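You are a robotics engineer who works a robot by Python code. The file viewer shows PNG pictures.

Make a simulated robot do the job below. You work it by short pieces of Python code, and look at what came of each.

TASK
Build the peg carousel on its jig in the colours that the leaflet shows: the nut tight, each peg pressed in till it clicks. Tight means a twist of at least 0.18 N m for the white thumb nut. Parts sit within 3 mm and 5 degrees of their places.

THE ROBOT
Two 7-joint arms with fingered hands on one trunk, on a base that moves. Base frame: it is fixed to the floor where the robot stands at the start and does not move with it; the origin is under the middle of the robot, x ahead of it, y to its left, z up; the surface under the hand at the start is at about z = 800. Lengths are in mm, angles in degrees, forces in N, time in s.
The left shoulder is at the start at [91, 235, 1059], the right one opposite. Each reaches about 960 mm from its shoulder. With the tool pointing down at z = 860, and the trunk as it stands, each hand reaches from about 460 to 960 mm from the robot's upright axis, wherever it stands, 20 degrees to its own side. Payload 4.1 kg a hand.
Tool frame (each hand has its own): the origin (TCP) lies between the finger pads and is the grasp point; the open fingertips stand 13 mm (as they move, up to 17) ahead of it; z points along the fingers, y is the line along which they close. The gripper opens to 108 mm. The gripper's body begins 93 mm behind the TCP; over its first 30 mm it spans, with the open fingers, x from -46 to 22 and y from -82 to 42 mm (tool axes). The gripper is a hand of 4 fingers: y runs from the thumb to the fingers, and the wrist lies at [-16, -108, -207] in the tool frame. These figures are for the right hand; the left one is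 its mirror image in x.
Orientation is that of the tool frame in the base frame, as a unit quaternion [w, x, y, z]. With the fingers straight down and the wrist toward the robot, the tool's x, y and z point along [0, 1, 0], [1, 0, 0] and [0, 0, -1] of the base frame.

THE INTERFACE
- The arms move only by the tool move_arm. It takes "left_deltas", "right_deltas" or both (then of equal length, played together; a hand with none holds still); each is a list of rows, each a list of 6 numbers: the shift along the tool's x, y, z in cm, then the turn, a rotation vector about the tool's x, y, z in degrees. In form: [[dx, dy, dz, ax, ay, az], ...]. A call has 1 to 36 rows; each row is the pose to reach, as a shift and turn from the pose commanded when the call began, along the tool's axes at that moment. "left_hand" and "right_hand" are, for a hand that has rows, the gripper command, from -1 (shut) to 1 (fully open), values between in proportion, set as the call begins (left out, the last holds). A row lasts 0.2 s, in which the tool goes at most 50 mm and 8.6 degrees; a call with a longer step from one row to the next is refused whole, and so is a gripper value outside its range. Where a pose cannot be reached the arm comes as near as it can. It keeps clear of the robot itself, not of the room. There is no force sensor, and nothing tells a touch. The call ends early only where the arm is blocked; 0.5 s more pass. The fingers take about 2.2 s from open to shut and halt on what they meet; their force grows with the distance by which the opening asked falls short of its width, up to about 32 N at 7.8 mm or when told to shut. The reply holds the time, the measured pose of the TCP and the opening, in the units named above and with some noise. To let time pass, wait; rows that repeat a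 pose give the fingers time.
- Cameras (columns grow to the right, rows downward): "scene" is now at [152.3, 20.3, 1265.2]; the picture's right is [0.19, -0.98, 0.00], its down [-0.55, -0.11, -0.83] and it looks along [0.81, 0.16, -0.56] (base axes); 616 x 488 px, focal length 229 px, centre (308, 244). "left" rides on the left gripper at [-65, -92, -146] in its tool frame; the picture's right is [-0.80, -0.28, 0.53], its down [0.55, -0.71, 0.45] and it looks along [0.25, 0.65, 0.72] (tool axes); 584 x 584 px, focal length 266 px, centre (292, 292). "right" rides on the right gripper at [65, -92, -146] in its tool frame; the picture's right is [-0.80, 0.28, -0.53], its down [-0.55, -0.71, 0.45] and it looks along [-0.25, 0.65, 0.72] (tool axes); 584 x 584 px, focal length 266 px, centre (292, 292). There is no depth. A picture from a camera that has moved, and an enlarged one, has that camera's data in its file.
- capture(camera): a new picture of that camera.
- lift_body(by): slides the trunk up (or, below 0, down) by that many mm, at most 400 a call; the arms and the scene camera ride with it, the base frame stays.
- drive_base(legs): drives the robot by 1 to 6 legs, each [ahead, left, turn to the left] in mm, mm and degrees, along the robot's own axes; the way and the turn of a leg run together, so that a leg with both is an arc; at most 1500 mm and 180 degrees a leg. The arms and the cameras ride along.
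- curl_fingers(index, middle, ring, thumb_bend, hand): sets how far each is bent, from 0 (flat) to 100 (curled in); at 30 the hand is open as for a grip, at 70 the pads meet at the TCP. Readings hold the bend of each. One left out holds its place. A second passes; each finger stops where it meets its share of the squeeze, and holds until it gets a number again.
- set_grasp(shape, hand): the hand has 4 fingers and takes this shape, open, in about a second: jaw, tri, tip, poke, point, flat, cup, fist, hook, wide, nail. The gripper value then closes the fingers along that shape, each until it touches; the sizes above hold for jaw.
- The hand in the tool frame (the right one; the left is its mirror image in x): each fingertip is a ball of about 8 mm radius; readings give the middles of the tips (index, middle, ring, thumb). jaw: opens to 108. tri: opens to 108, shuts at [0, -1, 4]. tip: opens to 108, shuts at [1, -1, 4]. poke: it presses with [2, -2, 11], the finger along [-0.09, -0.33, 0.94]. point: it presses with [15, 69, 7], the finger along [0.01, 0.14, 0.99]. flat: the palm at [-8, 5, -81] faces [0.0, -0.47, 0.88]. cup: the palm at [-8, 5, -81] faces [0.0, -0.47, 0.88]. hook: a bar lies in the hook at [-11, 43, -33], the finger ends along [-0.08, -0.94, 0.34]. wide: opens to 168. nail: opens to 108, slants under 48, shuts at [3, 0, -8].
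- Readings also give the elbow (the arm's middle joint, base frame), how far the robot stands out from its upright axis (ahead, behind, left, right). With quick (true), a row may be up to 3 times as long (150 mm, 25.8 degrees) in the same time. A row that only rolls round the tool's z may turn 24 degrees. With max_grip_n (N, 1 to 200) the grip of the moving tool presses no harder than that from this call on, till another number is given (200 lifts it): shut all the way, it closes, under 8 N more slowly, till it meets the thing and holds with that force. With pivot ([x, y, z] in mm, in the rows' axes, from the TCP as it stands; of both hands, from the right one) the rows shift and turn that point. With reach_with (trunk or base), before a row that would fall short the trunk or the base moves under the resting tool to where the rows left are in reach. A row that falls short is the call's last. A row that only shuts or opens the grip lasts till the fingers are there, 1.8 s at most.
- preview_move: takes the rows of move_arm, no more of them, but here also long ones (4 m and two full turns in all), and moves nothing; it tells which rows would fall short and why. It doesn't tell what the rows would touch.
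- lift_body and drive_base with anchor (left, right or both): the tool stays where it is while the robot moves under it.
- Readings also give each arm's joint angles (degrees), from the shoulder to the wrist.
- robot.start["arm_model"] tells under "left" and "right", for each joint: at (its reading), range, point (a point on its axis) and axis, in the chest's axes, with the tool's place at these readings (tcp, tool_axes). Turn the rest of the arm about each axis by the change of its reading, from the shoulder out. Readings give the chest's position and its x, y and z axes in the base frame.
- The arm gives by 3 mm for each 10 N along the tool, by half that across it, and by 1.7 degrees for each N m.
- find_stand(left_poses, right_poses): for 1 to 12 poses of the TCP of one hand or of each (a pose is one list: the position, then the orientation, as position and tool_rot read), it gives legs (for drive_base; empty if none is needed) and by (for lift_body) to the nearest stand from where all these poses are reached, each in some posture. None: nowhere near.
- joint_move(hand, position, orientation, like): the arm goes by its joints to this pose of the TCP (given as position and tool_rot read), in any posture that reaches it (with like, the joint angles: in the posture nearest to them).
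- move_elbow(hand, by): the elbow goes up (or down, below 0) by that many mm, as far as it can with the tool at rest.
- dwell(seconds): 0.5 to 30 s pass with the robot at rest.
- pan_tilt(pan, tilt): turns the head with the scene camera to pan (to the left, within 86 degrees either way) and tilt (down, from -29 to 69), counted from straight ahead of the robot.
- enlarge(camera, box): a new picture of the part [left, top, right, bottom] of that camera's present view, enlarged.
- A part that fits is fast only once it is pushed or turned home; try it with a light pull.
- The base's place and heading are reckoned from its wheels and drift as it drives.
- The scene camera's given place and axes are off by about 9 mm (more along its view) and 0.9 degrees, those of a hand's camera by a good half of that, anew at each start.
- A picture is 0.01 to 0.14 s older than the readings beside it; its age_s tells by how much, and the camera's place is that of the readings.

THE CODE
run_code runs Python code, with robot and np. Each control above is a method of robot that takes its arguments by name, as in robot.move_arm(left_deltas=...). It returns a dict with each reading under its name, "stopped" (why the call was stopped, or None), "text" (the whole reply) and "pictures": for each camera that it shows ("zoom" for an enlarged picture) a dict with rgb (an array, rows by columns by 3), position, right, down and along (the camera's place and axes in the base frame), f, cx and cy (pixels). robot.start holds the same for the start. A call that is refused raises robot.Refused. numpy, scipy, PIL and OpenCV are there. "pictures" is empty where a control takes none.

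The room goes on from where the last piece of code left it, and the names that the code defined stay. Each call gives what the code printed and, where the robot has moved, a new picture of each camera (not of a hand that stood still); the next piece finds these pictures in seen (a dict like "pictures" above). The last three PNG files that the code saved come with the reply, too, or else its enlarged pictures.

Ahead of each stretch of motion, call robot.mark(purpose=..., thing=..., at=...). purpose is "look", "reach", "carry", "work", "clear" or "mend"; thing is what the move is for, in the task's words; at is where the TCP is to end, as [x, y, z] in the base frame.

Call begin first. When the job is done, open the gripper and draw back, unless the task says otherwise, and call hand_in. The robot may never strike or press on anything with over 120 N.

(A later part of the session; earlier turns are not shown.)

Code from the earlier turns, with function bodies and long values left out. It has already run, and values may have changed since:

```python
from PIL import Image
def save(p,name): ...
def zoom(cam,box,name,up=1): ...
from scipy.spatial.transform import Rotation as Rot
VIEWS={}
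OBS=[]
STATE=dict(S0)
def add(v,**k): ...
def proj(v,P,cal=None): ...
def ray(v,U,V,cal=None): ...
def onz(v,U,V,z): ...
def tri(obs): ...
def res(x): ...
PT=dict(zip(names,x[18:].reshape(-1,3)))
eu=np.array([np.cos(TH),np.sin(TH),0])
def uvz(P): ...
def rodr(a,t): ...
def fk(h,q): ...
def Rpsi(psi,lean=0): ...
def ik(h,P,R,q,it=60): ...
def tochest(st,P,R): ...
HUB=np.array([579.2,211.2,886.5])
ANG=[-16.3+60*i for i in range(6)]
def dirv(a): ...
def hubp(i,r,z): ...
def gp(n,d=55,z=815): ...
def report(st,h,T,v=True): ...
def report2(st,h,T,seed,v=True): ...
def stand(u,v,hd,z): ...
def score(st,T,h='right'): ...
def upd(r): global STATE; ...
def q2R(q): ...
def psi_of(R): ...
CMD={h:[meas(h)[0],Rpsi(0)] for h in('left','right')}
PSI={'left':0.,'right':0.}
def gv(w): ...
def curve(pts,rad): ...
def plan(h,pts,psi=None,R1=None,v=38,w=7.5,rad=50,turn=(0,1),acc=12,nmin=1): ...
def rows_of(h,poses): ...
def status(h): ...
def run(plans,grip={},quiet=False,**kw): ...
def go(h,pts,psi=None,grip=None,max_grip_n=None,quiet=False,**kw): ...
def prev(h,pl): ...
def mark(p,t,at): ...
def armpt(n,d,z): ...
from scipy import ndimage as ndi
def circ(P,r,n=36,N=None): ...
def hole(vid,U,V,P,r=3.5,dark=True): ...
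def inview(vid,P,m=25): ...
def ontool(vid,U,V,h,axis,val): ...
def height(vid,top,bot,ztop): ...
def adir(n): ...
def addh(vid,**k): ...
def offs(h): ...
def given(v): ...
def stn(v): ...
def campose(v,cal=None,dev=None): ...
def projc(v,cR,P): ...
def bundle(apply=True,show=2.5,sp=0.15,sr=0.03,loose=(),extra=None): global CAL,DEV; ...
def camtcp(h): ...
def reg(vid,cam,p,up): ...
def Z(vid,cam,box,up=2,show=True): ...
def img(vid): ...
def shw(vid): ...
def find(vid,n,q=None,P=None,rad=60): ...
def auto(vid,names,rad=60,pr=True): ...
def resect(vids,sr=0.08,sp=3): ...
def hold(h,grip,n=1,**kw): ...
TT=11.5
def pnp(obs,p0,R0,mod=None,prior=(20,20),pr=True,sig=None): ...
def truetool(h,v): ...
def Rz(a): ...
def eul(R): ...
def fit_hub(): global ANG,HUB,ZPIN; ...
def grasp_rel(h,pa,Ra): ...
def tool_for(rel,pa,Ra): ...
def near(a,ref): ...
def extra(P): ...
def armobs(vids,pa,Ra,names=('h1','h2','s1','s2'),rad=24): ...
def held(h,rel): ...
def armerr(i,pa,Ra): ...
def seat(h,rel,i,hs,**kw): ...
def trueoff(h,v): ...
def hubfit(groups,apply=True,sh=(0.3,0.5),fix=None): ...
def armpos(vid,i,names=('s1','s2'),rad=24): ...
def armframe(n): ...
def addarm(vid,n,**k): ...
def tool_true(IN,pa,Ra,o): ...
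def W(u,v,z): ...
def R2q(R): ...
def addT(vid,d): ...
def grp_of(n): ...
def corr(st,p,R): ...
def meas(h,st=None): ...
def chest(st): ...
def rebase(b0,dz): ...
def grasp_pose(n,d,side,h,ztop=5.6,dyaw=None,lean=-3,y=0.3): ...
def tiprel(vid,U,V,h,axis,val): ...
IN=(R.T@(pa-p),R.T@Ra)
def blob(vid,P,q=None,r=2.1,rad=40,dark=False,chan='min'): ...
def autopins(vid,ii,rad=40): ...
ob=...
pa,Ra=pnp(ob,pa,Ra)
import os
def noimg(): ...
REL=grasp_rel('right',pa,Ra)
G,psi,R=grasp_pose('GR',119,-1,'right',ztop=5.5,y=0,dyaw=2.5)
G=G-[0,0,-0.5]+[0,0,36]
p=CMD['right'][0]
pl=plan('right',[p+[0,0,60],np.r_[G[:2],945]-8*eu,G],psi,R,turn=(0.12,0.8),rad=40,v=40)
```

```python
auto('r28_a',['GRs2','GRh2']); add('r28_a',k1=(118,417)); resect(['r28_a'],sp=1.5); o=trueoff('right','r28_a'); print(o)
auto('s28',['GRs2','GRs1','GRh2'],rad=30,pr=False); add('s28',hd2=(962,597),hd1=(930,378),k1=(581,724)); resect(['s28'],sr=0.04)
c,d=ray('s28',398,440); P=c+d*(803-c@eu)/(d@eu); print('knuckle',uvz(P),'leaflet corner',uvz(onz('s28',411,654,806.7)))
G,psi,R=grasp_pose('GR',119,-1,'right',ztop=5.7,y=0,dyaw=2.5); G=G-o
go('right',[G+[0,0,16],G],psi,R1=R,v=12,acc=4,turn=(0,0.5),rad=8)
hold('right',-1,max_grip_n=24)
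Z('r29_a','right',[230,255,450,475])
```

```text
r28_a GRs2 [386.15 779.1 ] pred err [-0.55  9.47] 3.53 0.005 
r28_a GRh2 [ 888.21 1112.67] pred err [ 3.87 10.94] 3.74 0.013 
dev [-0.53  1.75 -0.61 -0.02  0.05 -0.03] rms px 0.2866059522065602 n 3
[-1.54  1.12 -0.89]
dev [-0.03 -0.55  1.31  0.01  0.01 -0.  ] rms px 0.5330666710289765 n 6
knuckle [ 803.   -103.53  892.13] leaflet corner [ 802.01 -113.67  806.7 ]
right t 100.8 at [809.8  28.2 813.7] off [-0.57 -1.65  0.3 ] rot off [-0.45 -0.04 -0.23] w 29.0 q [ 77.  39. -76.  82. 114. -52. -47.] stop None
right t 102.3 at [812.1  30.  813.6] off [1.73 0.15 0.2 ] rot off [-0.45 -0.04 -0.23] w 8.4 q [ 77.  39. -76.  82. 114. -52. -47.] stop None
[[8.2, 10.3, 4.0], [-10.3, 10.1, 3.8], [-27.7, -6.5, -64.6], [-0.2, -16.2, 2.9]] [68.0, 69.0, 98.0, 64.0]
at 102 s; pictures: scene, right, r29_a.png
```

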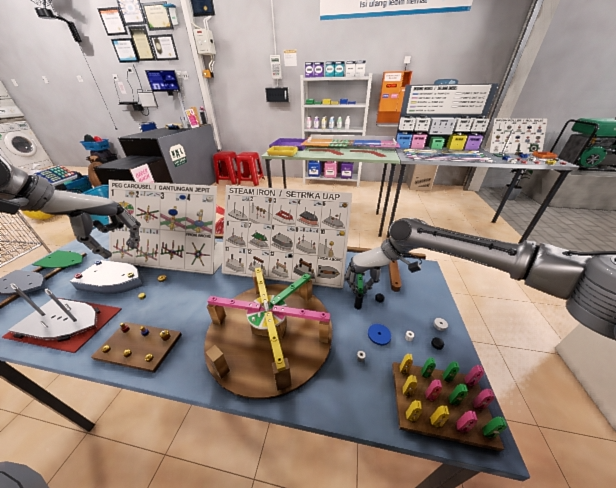

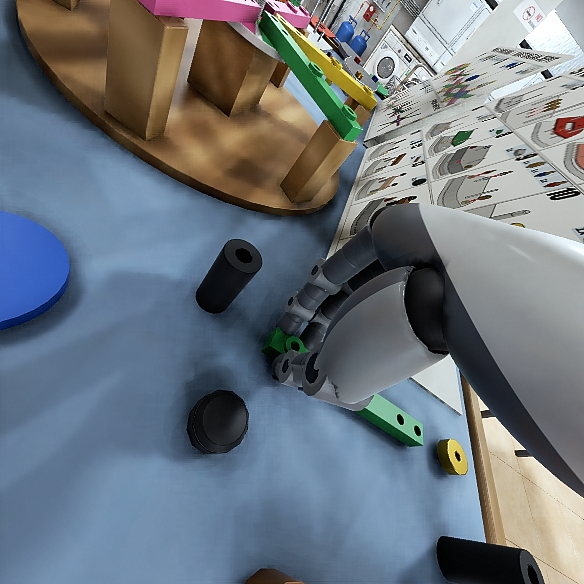

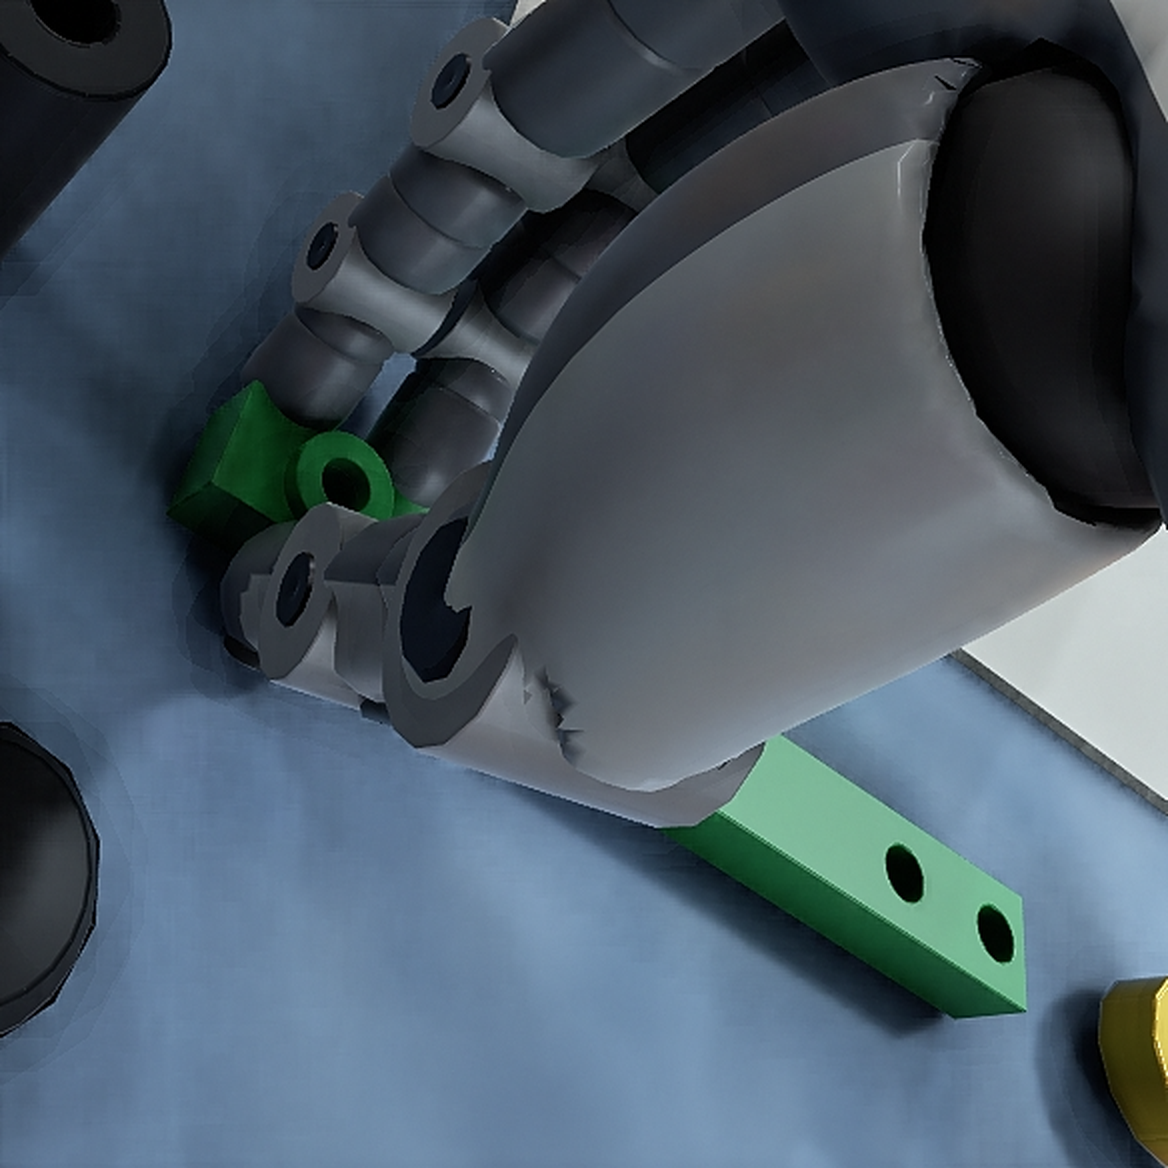

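```python
pa,Ra=armframe('GR')
ob=armobs(['r29_a'],pa,Ra,('h1','h2','s2'),rad=70)+[('r29_a','fR',258,380),('r29_a','fL',214,482),('r29_a','fLb',167,513),('r29_a','nL',1026,1012),('r29_a','nR',1021,897),('r29_a','nLb',953,1018)]
pa,Ra=pnp(ob,pa,Ra); p,R=meas('right'); IN=(R.T@(pa-p),R.T@Ra); print(IN[0],eul(Ra))
tp,tR=tool_true(IN,hubp(3,23,ZPIN+TT+15),Rz(ANG[3]),np.array([0,1.5,-2.5])); print(tp,psi_of(tR))
p=CMD['right'][0]
pl=plan('right',[p+[0,0,145]-15*eu,W(670,-150,962),np.r_[tp[:2],962],tp],near(psi_of(tR),PSI['right']),tR,turn=(0.15,0.8),rad=55,v=36,acc=8); prev('right',pl)
mark('carry','green arm',tp-[0,0,26])
run({'right':pl})
Z('r30_a','right',[360,360,510,510])
Z('l30','left',[474,100,584,210])
```

```text
r29_a h1 [995.87 934.  ] [16.8  44.66] 3.78 0.01 REJECT
r29_a h2 [904.86 873.5 ] [14.1 44.1] 3.8 0.01 REJECT
r29_a s2 [346.5  484.88] [-0.69 41.98] 3.56 0.009 
res {('r29', 's2'): (0.4, 0.7), ('r29', 'fR'): (-1.4, -0.3), ('r29', 'fL'): (-1.5, -1.9), ('r29', 'fLb'): (0.8, -0.7), ('r29', 'nL'): (-0.9, -0.6), ('r29', 'nR'): (-0.6, 0.5), ('r29', 'nLb'): (1.8, -0.0)} sd [0.3  0.31 0.35 0.66 0.29 0.21]
[-118.01   -8.21   -5.6 ] [-166.      0.53    0.03]
[447.21 253.44 922.84] 76.09913006274425
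22 rows; every row is in reach
right fingertips at the last pose, as now bent (base frame): [[442.0, 266.0, 917.0], [460.0, 262.0, 917.0], [472.0, 238.0, 985.0], [444.0, 239.0, 917.0]]
right t 107.2 at [448.1 252.9 920.2] off [ 0.89 -0.54 -2.64] rot off [-0.24  0.18  0.12] w 7.7 q [ 97.  12. -86. 119.  48. -62.  78.] stop None
at 107 s; pictures: scene, right, r30_a.png, l30.png
```

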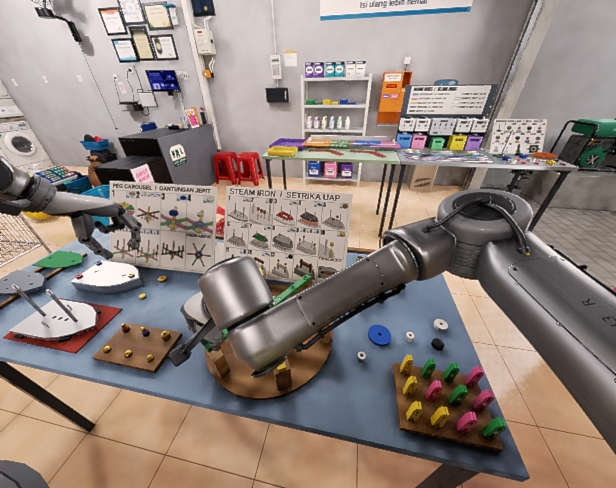

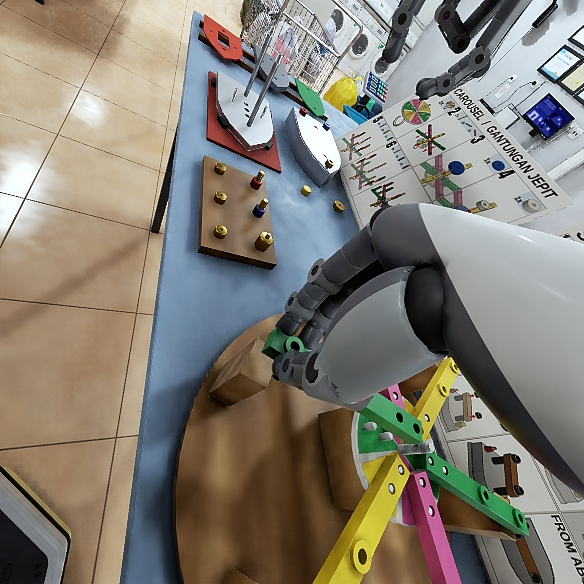

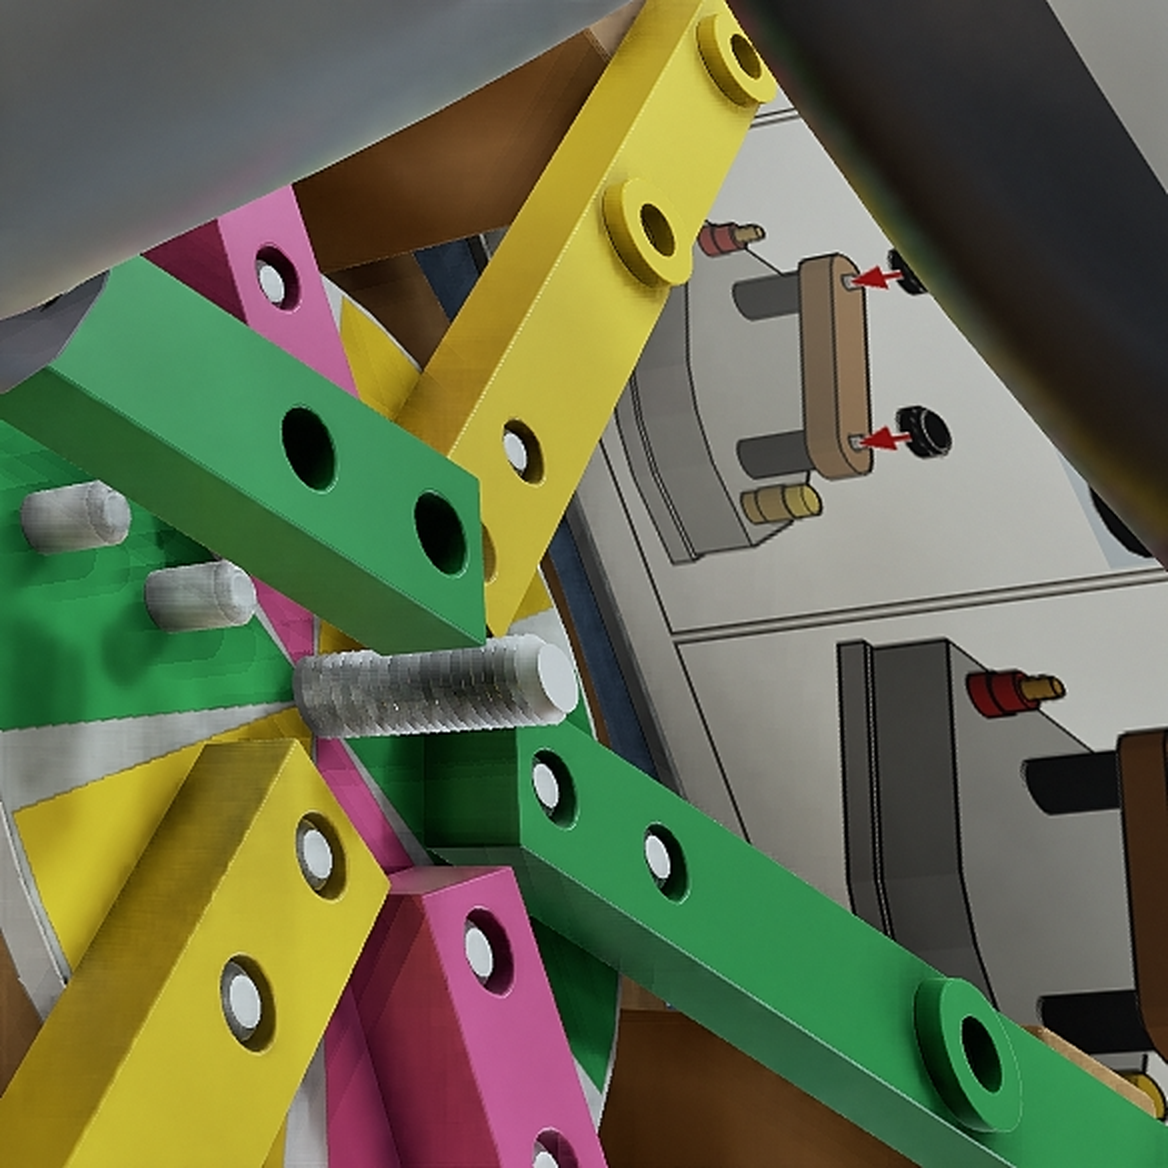

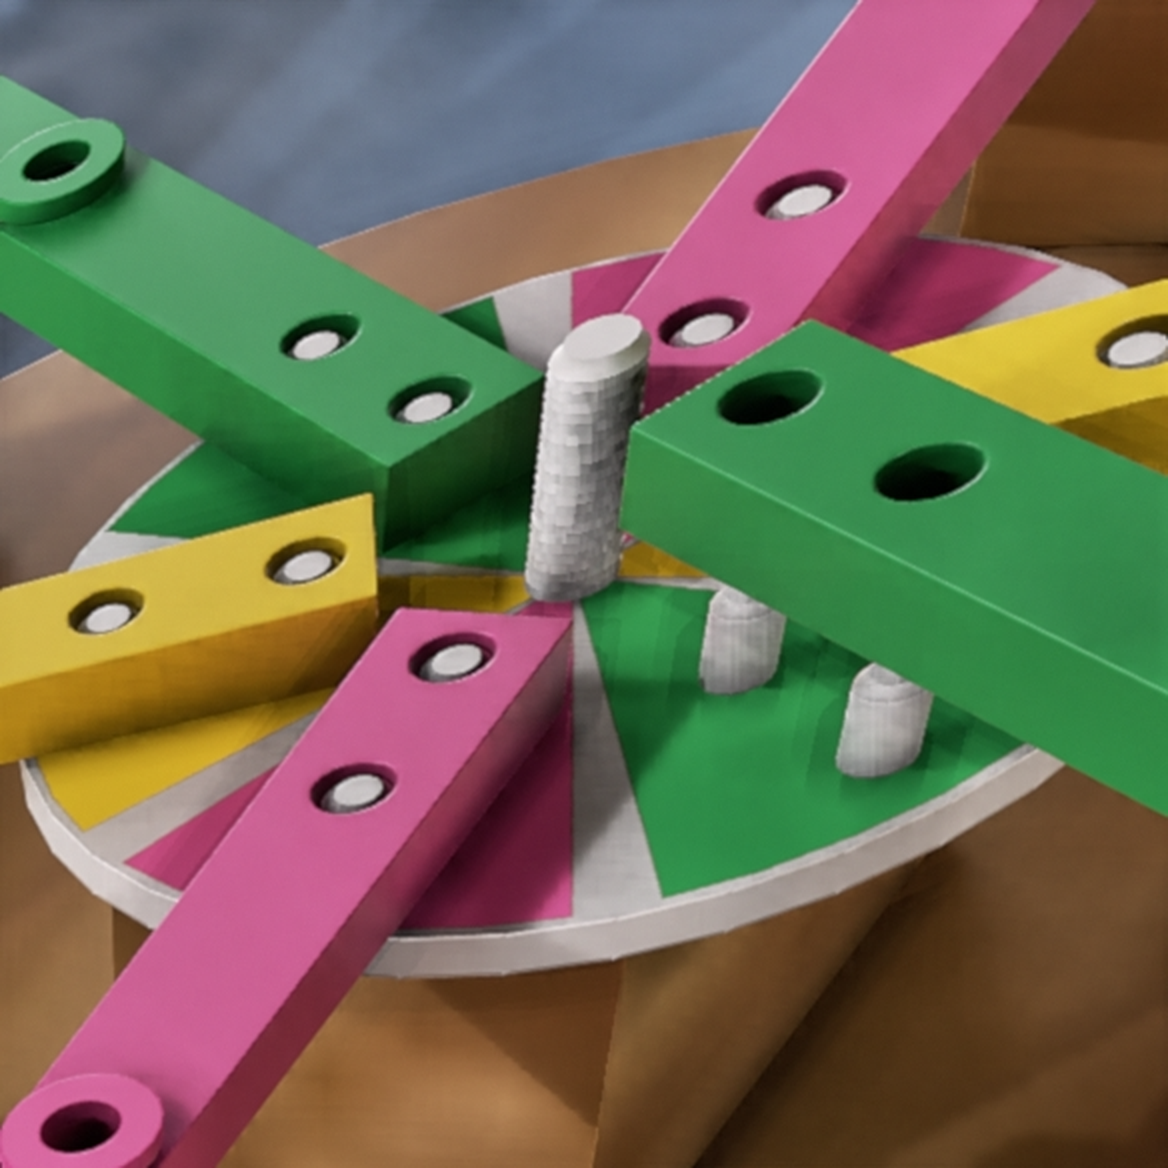

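```python
autopins('r30_a',[0,4,5],rad=50); autopins('l30',[0,1,2,5])
add('r30_a',stud=(557,677),p2o=(271,281),p1o=(517,452),p3i=(238,594),p3o=(113,516),c4a=(16,812),c0a=(601,1093),c1b=(344,298))
add('l30',stud=(604,337),c0b=(109,531),c1b=(83,829),c2a=(123,863),c2b=(571,916),c3a=(664,897),c0a=(493,297),c5b=(571,270),c5a=(1061,265),p4o=(1137,349))
hubfit([['r30_a'],['l30']]); print(trueoff('right','r30_a'))
Z('r30_b','right',[240,300,340,400],show=False)
p,R=truetool('right','r30_a'); pa,Ra=p+R@IN[0],R@IN[1]
ob=armobs(['r30_a','l30'],pa,Ra,('h1','h2'),rad=60)+armobs(['r30_b'],pa,Ra,('s2',),rad=70)+[('r30_a','nR',479,479),('r30_a','nL',485,643),('l30','nL',809,320),('l30','nR',631,426),('l30','nRb',620,528)]
pa,Ra=pnp(ob,pa,Ra); armerr(3,pa,Ra); print(R.T@(pa-p)); noimg()
```

```text
r30_a {'p0i': ([546.0, 785.0], np.float64(2.03), np.float64(0.011), np.True_), 'p0o': ([658.0, 857.0], np.float64(2.02), np.float64(0.015), np.True_), 'p4i': ([318.0, 854.0], np.float64(2.02), np.float64(0.012), np.True_), 'p4o': ([245.0, 1001.0], np.float64(2.01), np.float64(0.009), np.True_), 'p5i': ([479.0, 952.0], np.float64(2.01), np.float64(0.016), np.True_), 'p5o': ([547.0, 1175.0], np.float64(1.82), np.float64(0.089), np.False_)}
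l30 {'p0i': ([427.0, 408.0], np.float64(2.06), np.float64(0.013), np.True_), 'p0o': ([316.0, 345.0], np.float64(2.05), np.float64(0.01), np.True_), 'p1i': ([307.0, 566.0], np.float64(2.06), np.float64(0.011), np.True_), 'p1o': ([108.0, 618.0], np.float64(2.04), np.float64(0.012), np.True_), 'p2i': ([456.0, 660.0], np.float64(2.08), np.float64(0.016), np.True_), 'p2o': ([358.0, 791.0], np.float64(2.07), np.float64(0.013), np.True_), 'p5i': ([707.0, 329.0], np.float64(2.04), np.float64(0.013), np.True_), 'p5o': ([804.0, 200.0], np.float64(2.05), np.float64(0.016), np.True_)}
hub shift [ 0.04 -0.08  0.05] rms 1.425125205142274 {('right', 107.2): array([-1.46,  2.84, -0.64, -0.01,  0.07, -0.03]), ('left', 107.2): array([-0.33,  1.33, -0.89,  0.07,  0.01,  0.05])}
[-0.71  2.24 -3.4 ]
r30_a h1 [440.75 533.11] [ -3.79 -18.27] 3.53 0.011 
r30_a h2 [308.98 447.88] [ -2.76 -15.02] 3.55 0.016 
l30 h1 [768.26 397.3 ] [-21.64  16.45] 3.45 0.014 
l30 h2 [928.31 472.28] [-19.05  14.3 ] 3.46 0.016 
r30_b s2 [644.2  540.06] [-2.19 -2.67] 3.49 0.015 
res {('r30', 'h1'): (-0.7, -0.4), ('r30', 'h2'): (-0.6, -0.9), ('l30', 'h1'): (0.8, -0.3), ('l30', 'h2'): (-0.2, 0.3), ('r30', 's2'): (0.4, 0.3), ('r30', 'nR'): (-0.1, 0.8), ('r30', 'nL'): (1.8, 2.5), ('l30', 'nL'): (0.1, -1.0), ('l30', 'nR'): (-0.7, 0.4), ('l30', 'nRb'): (-2.3, -3.2)} sd [0.04 0.04 0.05 0.56 0.06 0.05]
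h1 bottom err (radial, side, height) [ 1.07 -2.53 24.02] h2 [ 1.07 -2.28 24.1 ] yaw,pitch,roll [ 0.81 -0.27  0.29]
[-118.01   -6.45   -5.14]
at 107 s; pictures: none.png
```

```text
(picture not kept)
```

```python
REL=grasp_rel('right',pa,Ra)
seat('right',REL,3,[21.5,17.5,14,12.2,11,9,6,3,1,-0.6])
Z('l31','left',[474,100,584,210],up=1.4)
```

```text
right t 109.7 at [447.6 252.1 896. ] off [-0.34 -0.16 -1.68] rot off [-0.42 -0.15 -0.  ] w 7.9 q [ 96.  11. -88. 119.  44. -62.  81.] stop None
at 110 s; pictures: scene, right, l31.png
```

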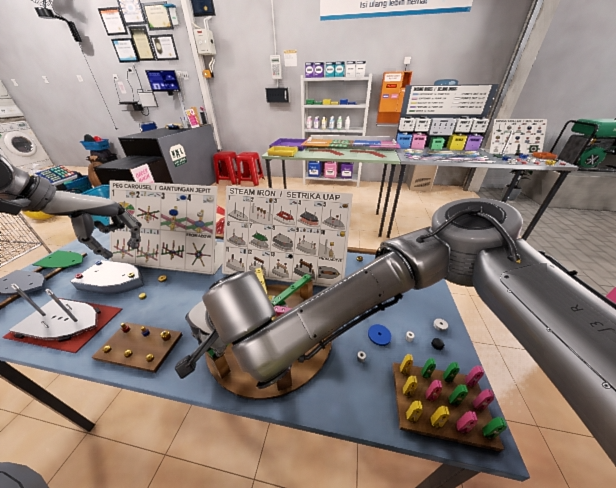

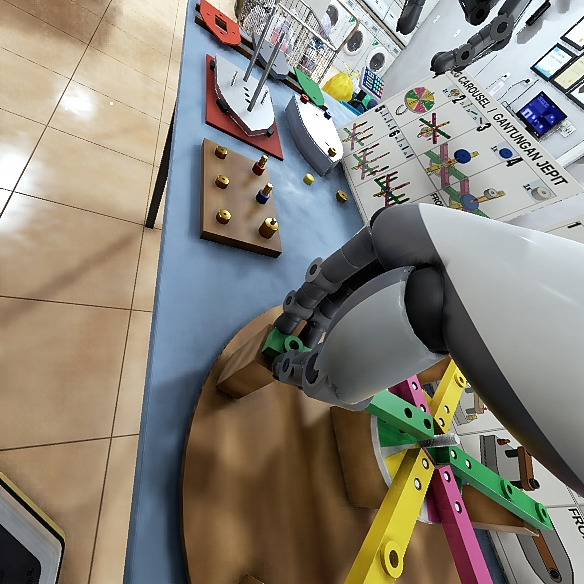

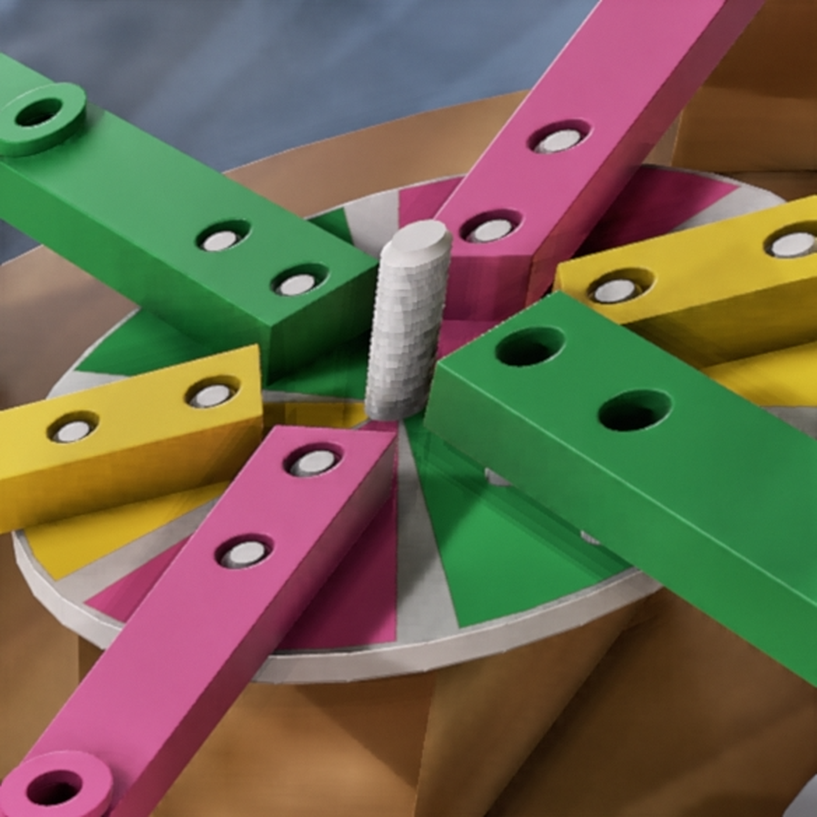

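```python
Z('r31_a','right',[360,345,510,495]); Z('l31','left',[474,100,584,210],show=False); Z('r31_b','right',[240,300,340,400],show=False)
autopins('r31_a',[0,4,5],rad=50); autopins('l31',[0,1,2,5])
c,r_,e=blob('r31_a',PT['stud'],r=3.0,rad=50); print(c,r_,e); add('r31_a',stud=c)
c,r_,e=blob('l31',PT['stud'],r=3.0,rad=30); print(c,r_,e); add('l31',stud=c)
hubfit([['r31_a'],['l31']]); print(trueoff('right','r31_a'))
p,R=truetool('right','r31_a'); pa=hubp(3,23,HUB[2]+TT+9); Ra=Rz(ANG[3])@Rot.from_euler('y',4,degrees=True).as_matrix()
ob=armobs(['r31_a','l31'],pa,Ra,('h1','h2'),rad=50)+armobs(['r31_b'],pa,Ra,('s2',),rad=70)+[('l31','nL',558/.7,291/.7),('l31','nR',435/.7,364/.7),('l31','nRb',425/.7,432/.7)]
pa,Ra=pnp(ob,pa,Ra); armerr(3,pa,Ra); print(R.T@(pa-p))
```

```text
r31_a {'p0i': ([723.0, 850.0], np.float64(2.03), np.float64(0.021), np.True_), 'p0o': ([837.0, 924.0], np.float64(2.02), np.float64(0.016), np.True_), 'p4i': ([506.0, 924.0], np.float64(2.03), np.float64(0.013), np.True_), 'p4o': ([445.0, 1081.0], np.float64(2.03), np.float64(0.009), np.True_), 'p5i': ([671.0, 1027.0], np.float64(2.02), np.float64(0.016), np.True_)}
l31 {'p0i': ([425.0, 407.0], np.float64(2.06), np.float64(0.012), np.True_), 'p0o': ([314.0, 345.0], np.float64(2.06), np.float64(0.011), np.True_), 'p1i': ([304.0, 565.0], np.float64(2.05), np.float64(0.02), np.True_), 'p1o': ([105.0, 617.0], np.float64(2.04), np.float64(0.016), np.True_), 'p2i': ([452.0, 660.0], np.float64(2.07), np.float64(0.015), np.True_), 'p2o': ([353.0, 790.0], np.float64(2.05), np.float64(0.02), np.True_), 'p5i': ([704.0, 329.0], np.float64(2.04), np.float64(0.012), np.True_), 'p5o': ([802.0, 201.0], np.float64(2.05), np.float64(0.018), np.True_)}
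[757.2  732.05] 3.042425196016655 0.009749696977819244
[598.44 336.66] 3.010987198797562 0.013662258264706517
hub shift [-0.02 -0.06 -0.17] rms 0.481662066437358 {('right', 109.7): array([ 0.61,  2.11, -0.94, -0.01, -0.04,  0.01]), ('left', 109.7): array([ 0.12,  0.85, -1.76,  0.03,  0.01,  0.01])}
[ 0.35  1.96 -2.56]
r31_a h1 [524.32 612.9 ] [ 20.03 -19.7 ] 3.79 0.048 REJECT
r31_a h2 [376.73 529.57] [ 16.35 -16.3 ] 3.81 0.043 REJECT
l31 h1 [756.1  495.44] [ -6.87 -12.1 ] 3.62 0.017 
l31 h2 [905.9  586.83] [ -3.35 -11.45] 3.62 0.019 
r31_b s2 [628.52 525.42] [-10.53   2.6 ] 3.32 0.07 REJECT
res {('l31', 'h1'): (0.1, 1.4), ('l31', 'h2'): (0.1, -0.5), ('l31', 'nL'): (1.9, -0.4), ('l31', 'nR'): (-1.3, 0.8), ('l31', 'nRb'): (-1.3, -6.2)} sd [1.39 2.13 2.23 0.66 0.76 0.51]
h1 bottom err (radial, side, height) [ 3.47 -4.02 15.55] h2 [ 3.44 -4.05 14.66] yaw,pitch,roll [-0.11  2.83  1.37]
[-113.09   -1.21  -19.22]
at 110 s; pictures: r31_a.png
```

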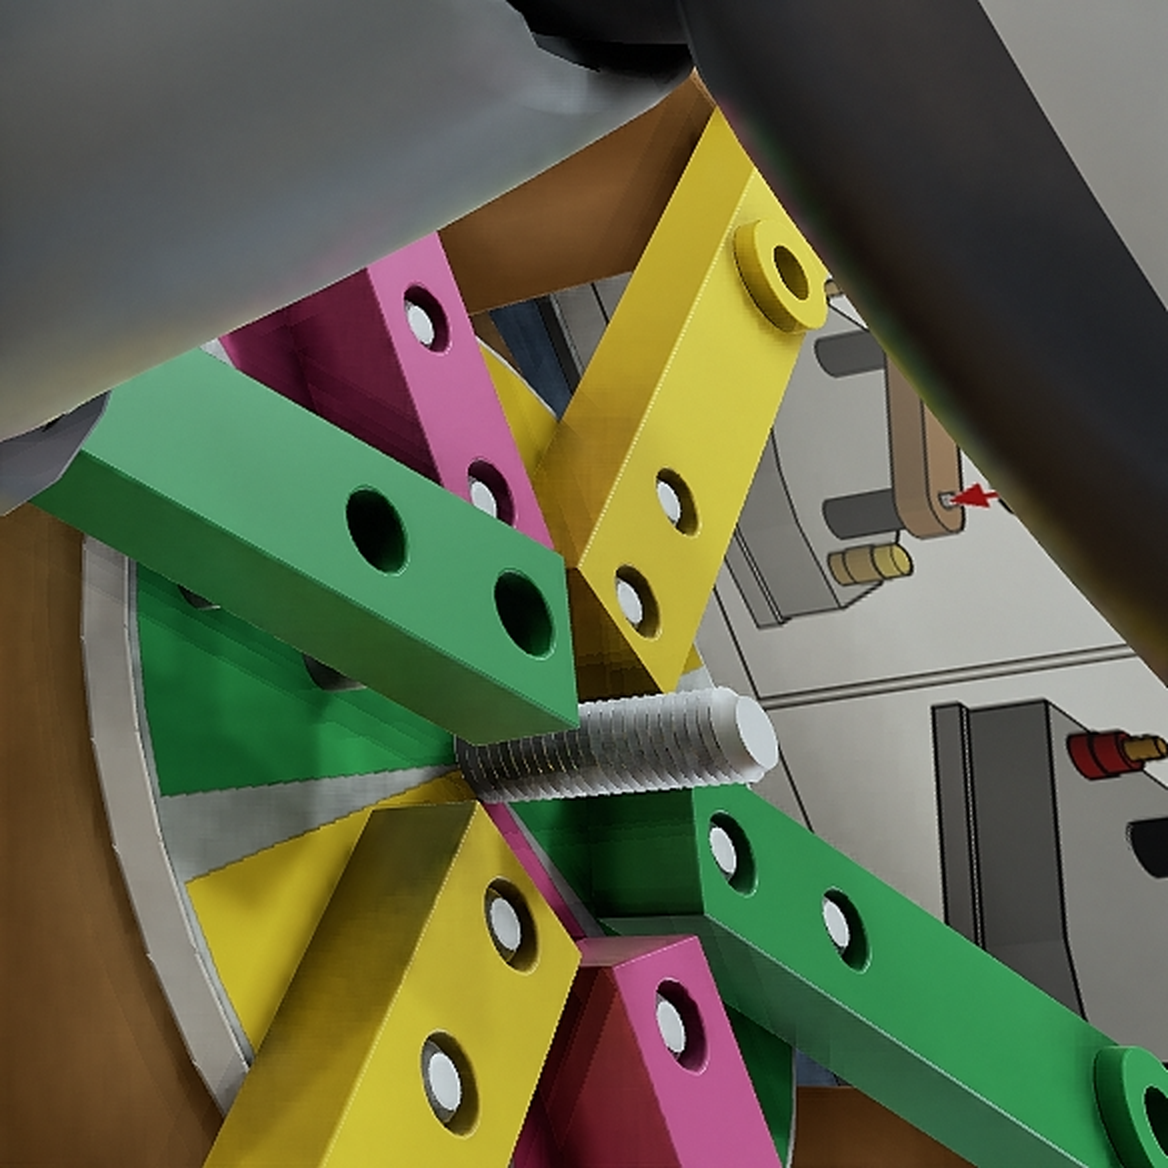

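```python
ob=[('r31_a','h1',524.3,612.9),('r31_a','h2',376.7,529.6),('l31','h1',756.1,495.4),('l31','h2',905.9,586.8),('r31_b','s2',628.5,525.4),('r31_a','nR',566,560),('r31_a','nL',578,725),('r31_a','nLb',476,745),('l31','nL',558/.7,291/.7),('l31','nR',435/.7,364/.7)]
pa,Ra=pnp(ob,hubp(3,23,HUB[2]+TT+9),Ra); armerr(3,pa,Ra); print(R.T@(pa-p)); print('s2 height',(pa+Ra@[117,0,-TT])-hubp(3,140,HUB[2]))
shw('r31_b')
```

```text
res {('r31', 'h1'): (0.0, 0.1), ('r31', 'h2'): (-0.6, -0.7), ('l31', 'h1'): (0.8, 0.4), ('l31', 'h2'): (-0.3, 2.1), ('r31', 's2'): (0.7, 0.4), ('r31', 'nR'): (-0.3, -2.5), ('r31', 'nL'): (2.1, 3.0), ('r31', 'nLb'): (2.0, -0.6), ('l31', 'nL'): (0.3, -0.9), ('l31', 'nR'): (2.0, -3.2)} sd [0.04 0.04 0.05 0.52 0.07 0.06]
h1 bottom err (radial, side, height) [-0.57 -1.26 11.64] h2 [-0.65 -1.02  9.93] yaw,pitch,roll [0.75 5.44 0.01]
[-116.5    -4.53  -15.42]
s2 height [ 0.98 -0.57  0.55]
at 110 s; pictures: r31_b.png
```

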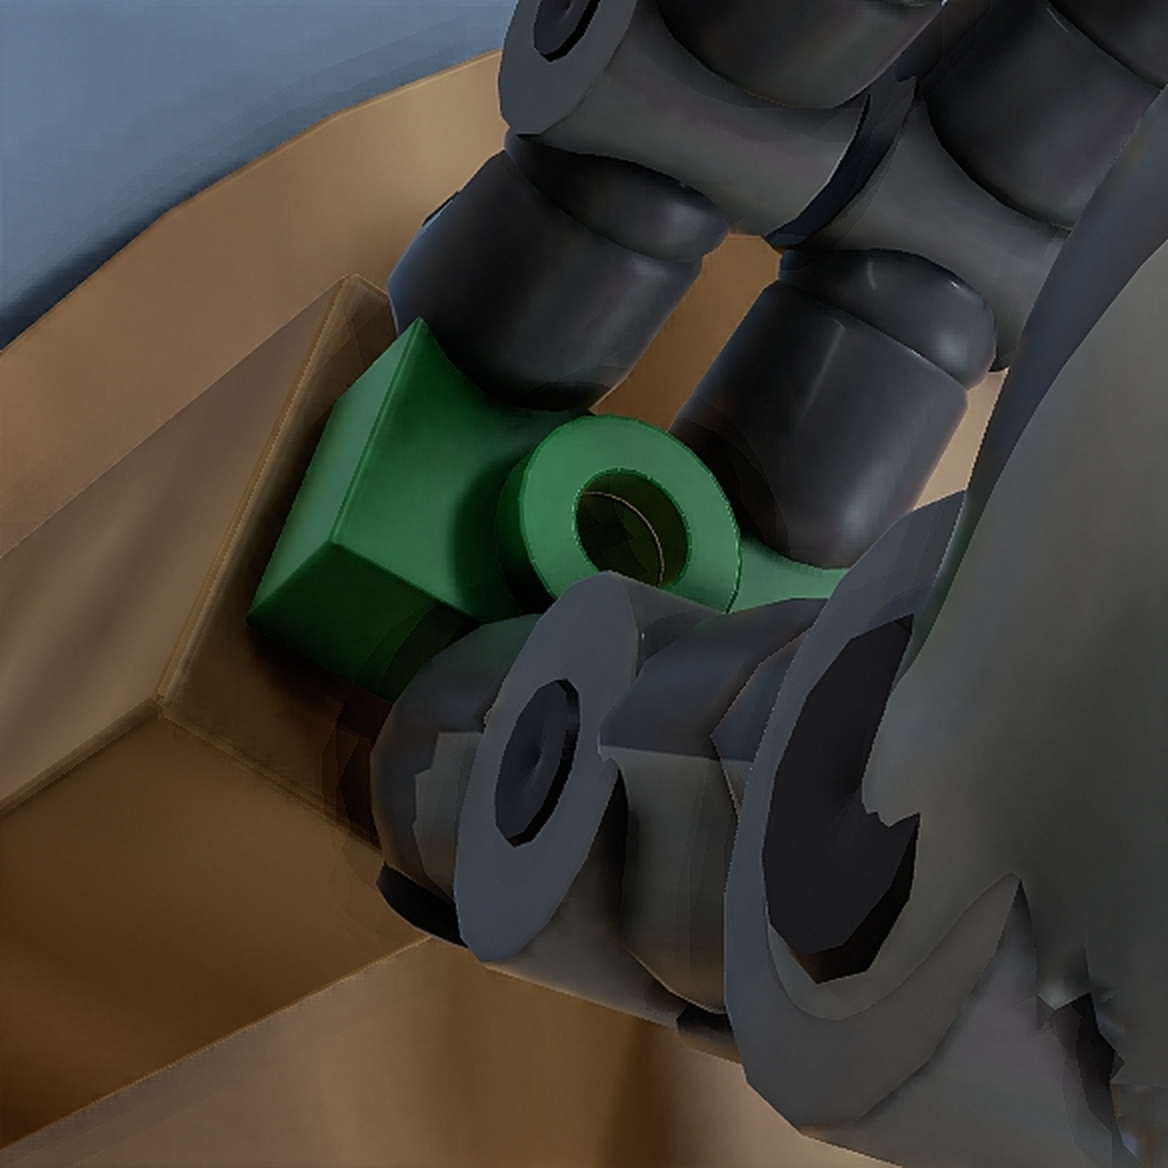

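```python
mark('mend','green arm',CMD['right'][0])
REL=grasp_rel('right',pa,Ra)
tp,tR=tool_for(REL,hubp(3,23,HUB[2]+TT+12.3),Rz(ANG[3]))
go('right',[tp],near(psi_of(tR),PSI['right']),R1=tR,v=5,acc=2,w=2)
Z('r32_a','right',[360,345,510,495],show=False); Z('l32','left',[474,100,584,210],show=False); Z('r32_b','right',[240,300,340,400],show=False)
def regs(rv,lv,ri=(0,4,5),li=(0,1,2,5)):
    for v,ii in((rv,ri),(lv,li)):
        for i in ii:
            for k in 'io':
                n='p%d%s'%(i,k)
                if inview(v,PT[n]):
                    c,r,e=blob(v,PT[n],rad=44)
                    if e<0.04 and 1.85<r<2.25: add(v,**{n:c})
        c,r_,e=blob(v,PT['stud'],r=3.0,rad=44)
        if e<0.04 and 2.8<r_<3.2: add(v,stud=c)
        print(v,sum(o[0]==v for o in OBS),'points')
    hubfit([[rv],[lv]]); print(trueoff('right',rv))
regs('r32_a','l32')
pa,Ra=held('right',REL)
ob=armobs(['r32_a','l32'],pa,Ra,('h1','h2'),rad=60)+armobs(['r32_b'],pa,Ra,('s2',),rad=70)
pa,Ra=pnp(ob,pa,Ra,prior=(20,3)); armerr(3,pa,Ra); shw('l32')
```

```text
right t 111.4 at [449.4 253.3 906.3] off [ 1.51  0.73 -3.18] rot off [-0.11 -0.15 -0.18] w 7.3 q [ 94.  13. -86. 119.  46. -59.  81.] stop None
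r32_a 6 points
l32 9 points
hub shift [-0.01 -0.03 -0.59] rms 0.5386665609261945 {('right', 111.4): array([-0.27,  1.01, -0.21, -0.03, -0.04,  0.04]), ('left', 111.4): array([ 0.51,  0.28, -1.69,  0.03,  0.  , -0.01])}
[ 1.3   1.71 -3.38]
r32_a h1 [524.81 586.84] [  1.5  -14.62] 3.67 0.19 REJECT
r32_a h2 [313.69 533.82] [-60.72  16.2 ] 3.34 0.029 
l32 h1 [747.27 440.1 ] [-19.91 -46.2 ] 3.05 0.079 REJECT
l32 h2 [889.59 635.97] [-28.43  69.75] 3.3 0.035 REJECT
r32_b s2 [632.96 532.52] [14.72 23.29] 3.39 0.023 
res {('r32', 'h2'): (0.0, -0.0), ('r32', 's2'): (-0.0, 0.0)} sd [2.78 0.35 1.84 3.   2.53 1.78]
h1 bottom err (radial, side, height) [-4.02 -2.22  0.05] h2 [-4.03 -2.52  0.48] yaw,pitch,roll [-0.95 -1.39  0.06]
at 111 s; pictures: scene, right, l32.png
```

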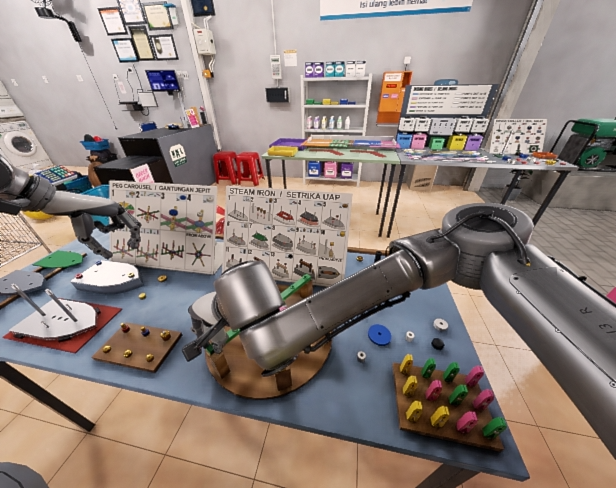

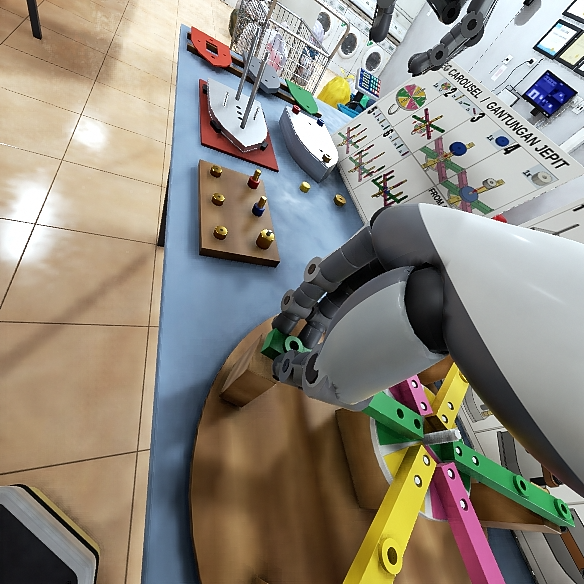

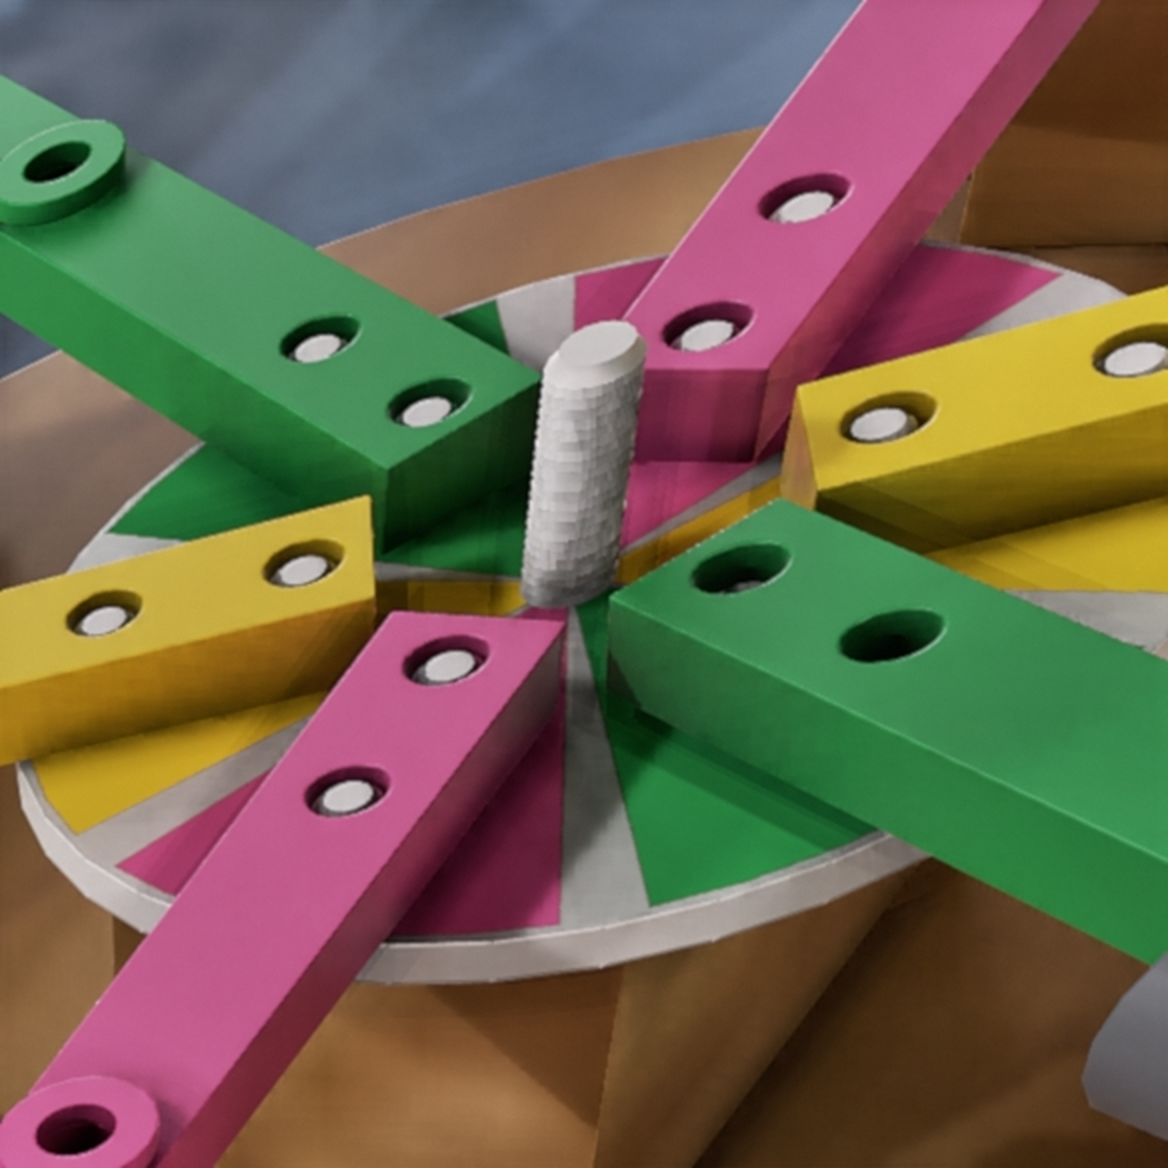

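```python
P=hubp(3,23,HUB[2]+TT+3)
ob=[('l32','h1',740,567.5),('l32','h2',889.6,636),('r32_a','h2',313.7,533.8),('r32_b','s2',633,532.5),('l32','nL',778,500),('l32','nR',611,597)]
pa,Ra=pnp(ob,P,Rz(ANG[3]),prior=(20,5)); armerr(3,pa,Ra); print('s2',Rz(-ANG[3])@((pa+Ra@[117,0,-TT])-hubp(3,140,HUB[2])))
REL=grasp_rel('right',pa,Ra)
tp,tR=tool_for(REL,hubp(3,23,HUB[2]+TT-0.8),Rz(ANG[3]))
go('right',[tp],near(psi_of(tR),PSI['right']),R1=tR,v=4,acc=2,w=1.5)
Z('l33','left',[474,100,584,210],up=1.4)
```

```text
res {('l32', 'h1'): (-0.3, 0.9), ('l32', 'h2'): (0.6, -0.3), ('r32', 'h2'): (-0.1, 0.3), ('r32', 's2'): (-0.1, -0.1), ('l32', 'nL'): (-0.4, -1.3), ('l32', 'nR'): (-2.5, -1.9)} sd [0.05 0.06 0.07 1.06 0.07 0.1 ]
h1 bottom err (radial, side, height) [ 0.3  -0.61  2.78] h2 [ 0.24 -0.21  4.23] yaw,pitch,roll [ 1.29 -4.63 -0.65]
s2 [-0.11  2.01 12.21]
right t 113.1 at [447.8 255.5 894.3] off [ 0.14  0.63 -2.1 ] rot off [-0.05  0.12 -0.14] w 7.5 q [ 95.  10. -88. 118.  44. -63.  82.] stop None
at 113 s; pictures: scene, right, l33.png
```

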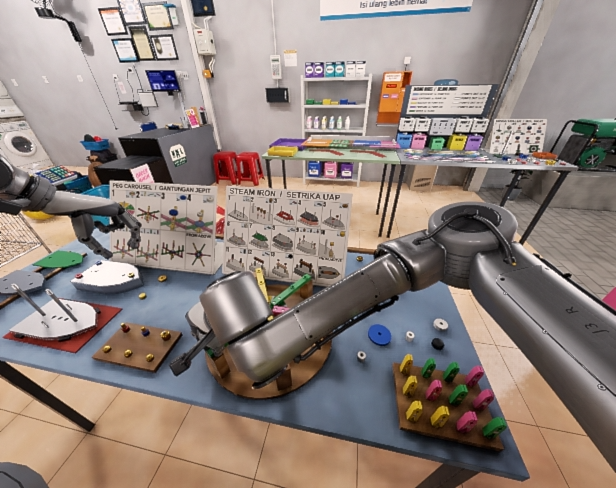

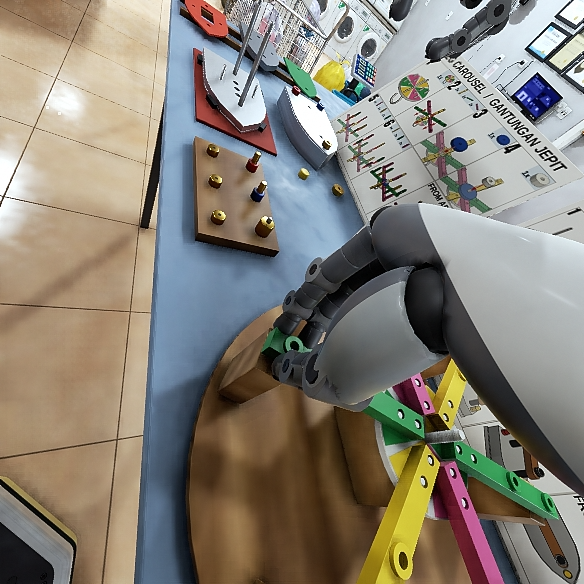

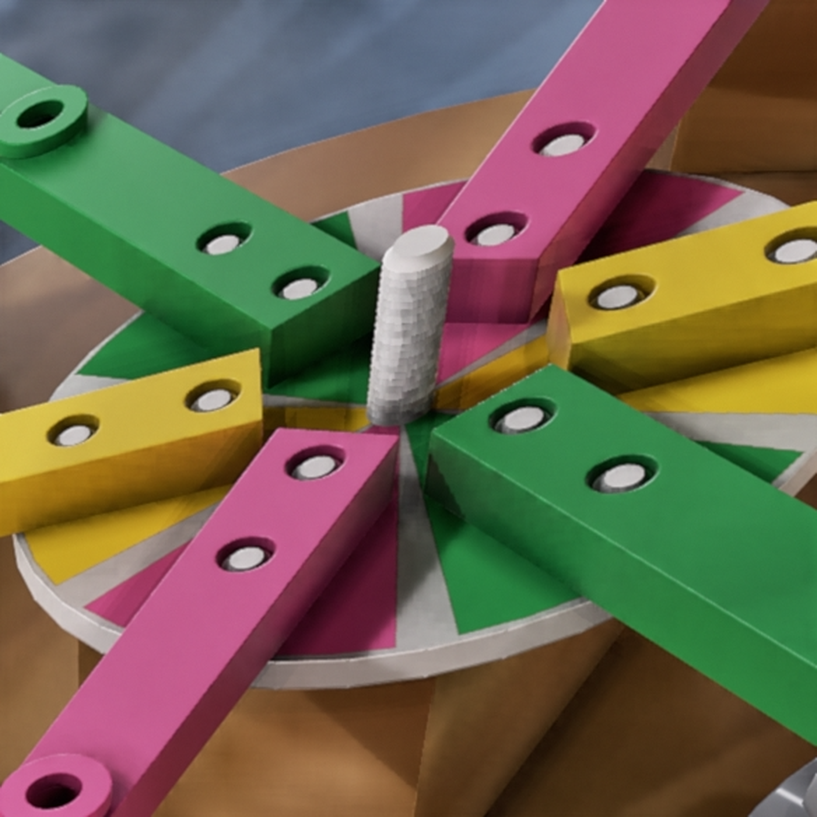

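```python
mark('clear','green arm',CMD['right'][0]+[0,0,40])
hold('right',gv(30))
G=np.r_[PT['disc'][:2],845]-[0,1.5,-2]; p=CMD['right'][0]; R=Rpsi(75,-1.2)
pl=plan('right',[p+[0,0,62],np.r_[G[:2],958],G],75,R,turn=(0.12,0.8),rad=45,v=40); prev('right',pl)
mark('reach','blue disc',np.r_[PT['disc'][:2],812])
run({'right':pl},{'right':gv(72)}); print(STATE['right_fingertips'])
Z('r34_a','right',[190,250,370,430])
Z('s34','scene',[200,258,340,378])
```

```text
right t 114.7 at [449.7 255.5 893.9] off [ 2.04  0.63 -2.5 ] rot off [-0.16  0.13 -0.14] w 32.3 q [ 95.  10. -88. 118.  44. -63.  82.] stop None
[[9.6, 23.3, 3.6], [-9.1, 22.9, 4.5], [-27.1, -8.1, -59.9], [-1.4, -23.4, 3.0]] [59.0, 59.0, 95.0, 58.0]
17 rows; every row is in reach
right fingertips at the last pose, as now bent (base frame): [[682.0, -33.0, 842.0], [699.0, -37.0, 842.0], [708.0, -73.0, 906.0], [679.0, -81.0, 842.0]]
right t 118.4 at [685.1 -56.6 846. ] off [ 1.15  0.76 -1.  ] rot off [-0.39 -0.02 -0.18] w 71.1 q [ 77.  63. -91. 130.  55. -38.  37.] stop None
[[9.8, 42.5, 4.7], [-9.5, 42.8, 4.5], [-27.1, -8.1, -59.9], [-5.6, -43.6, 3.0]]
at 118 s; pictures: scene, right, r34_a.png, s34.png
```

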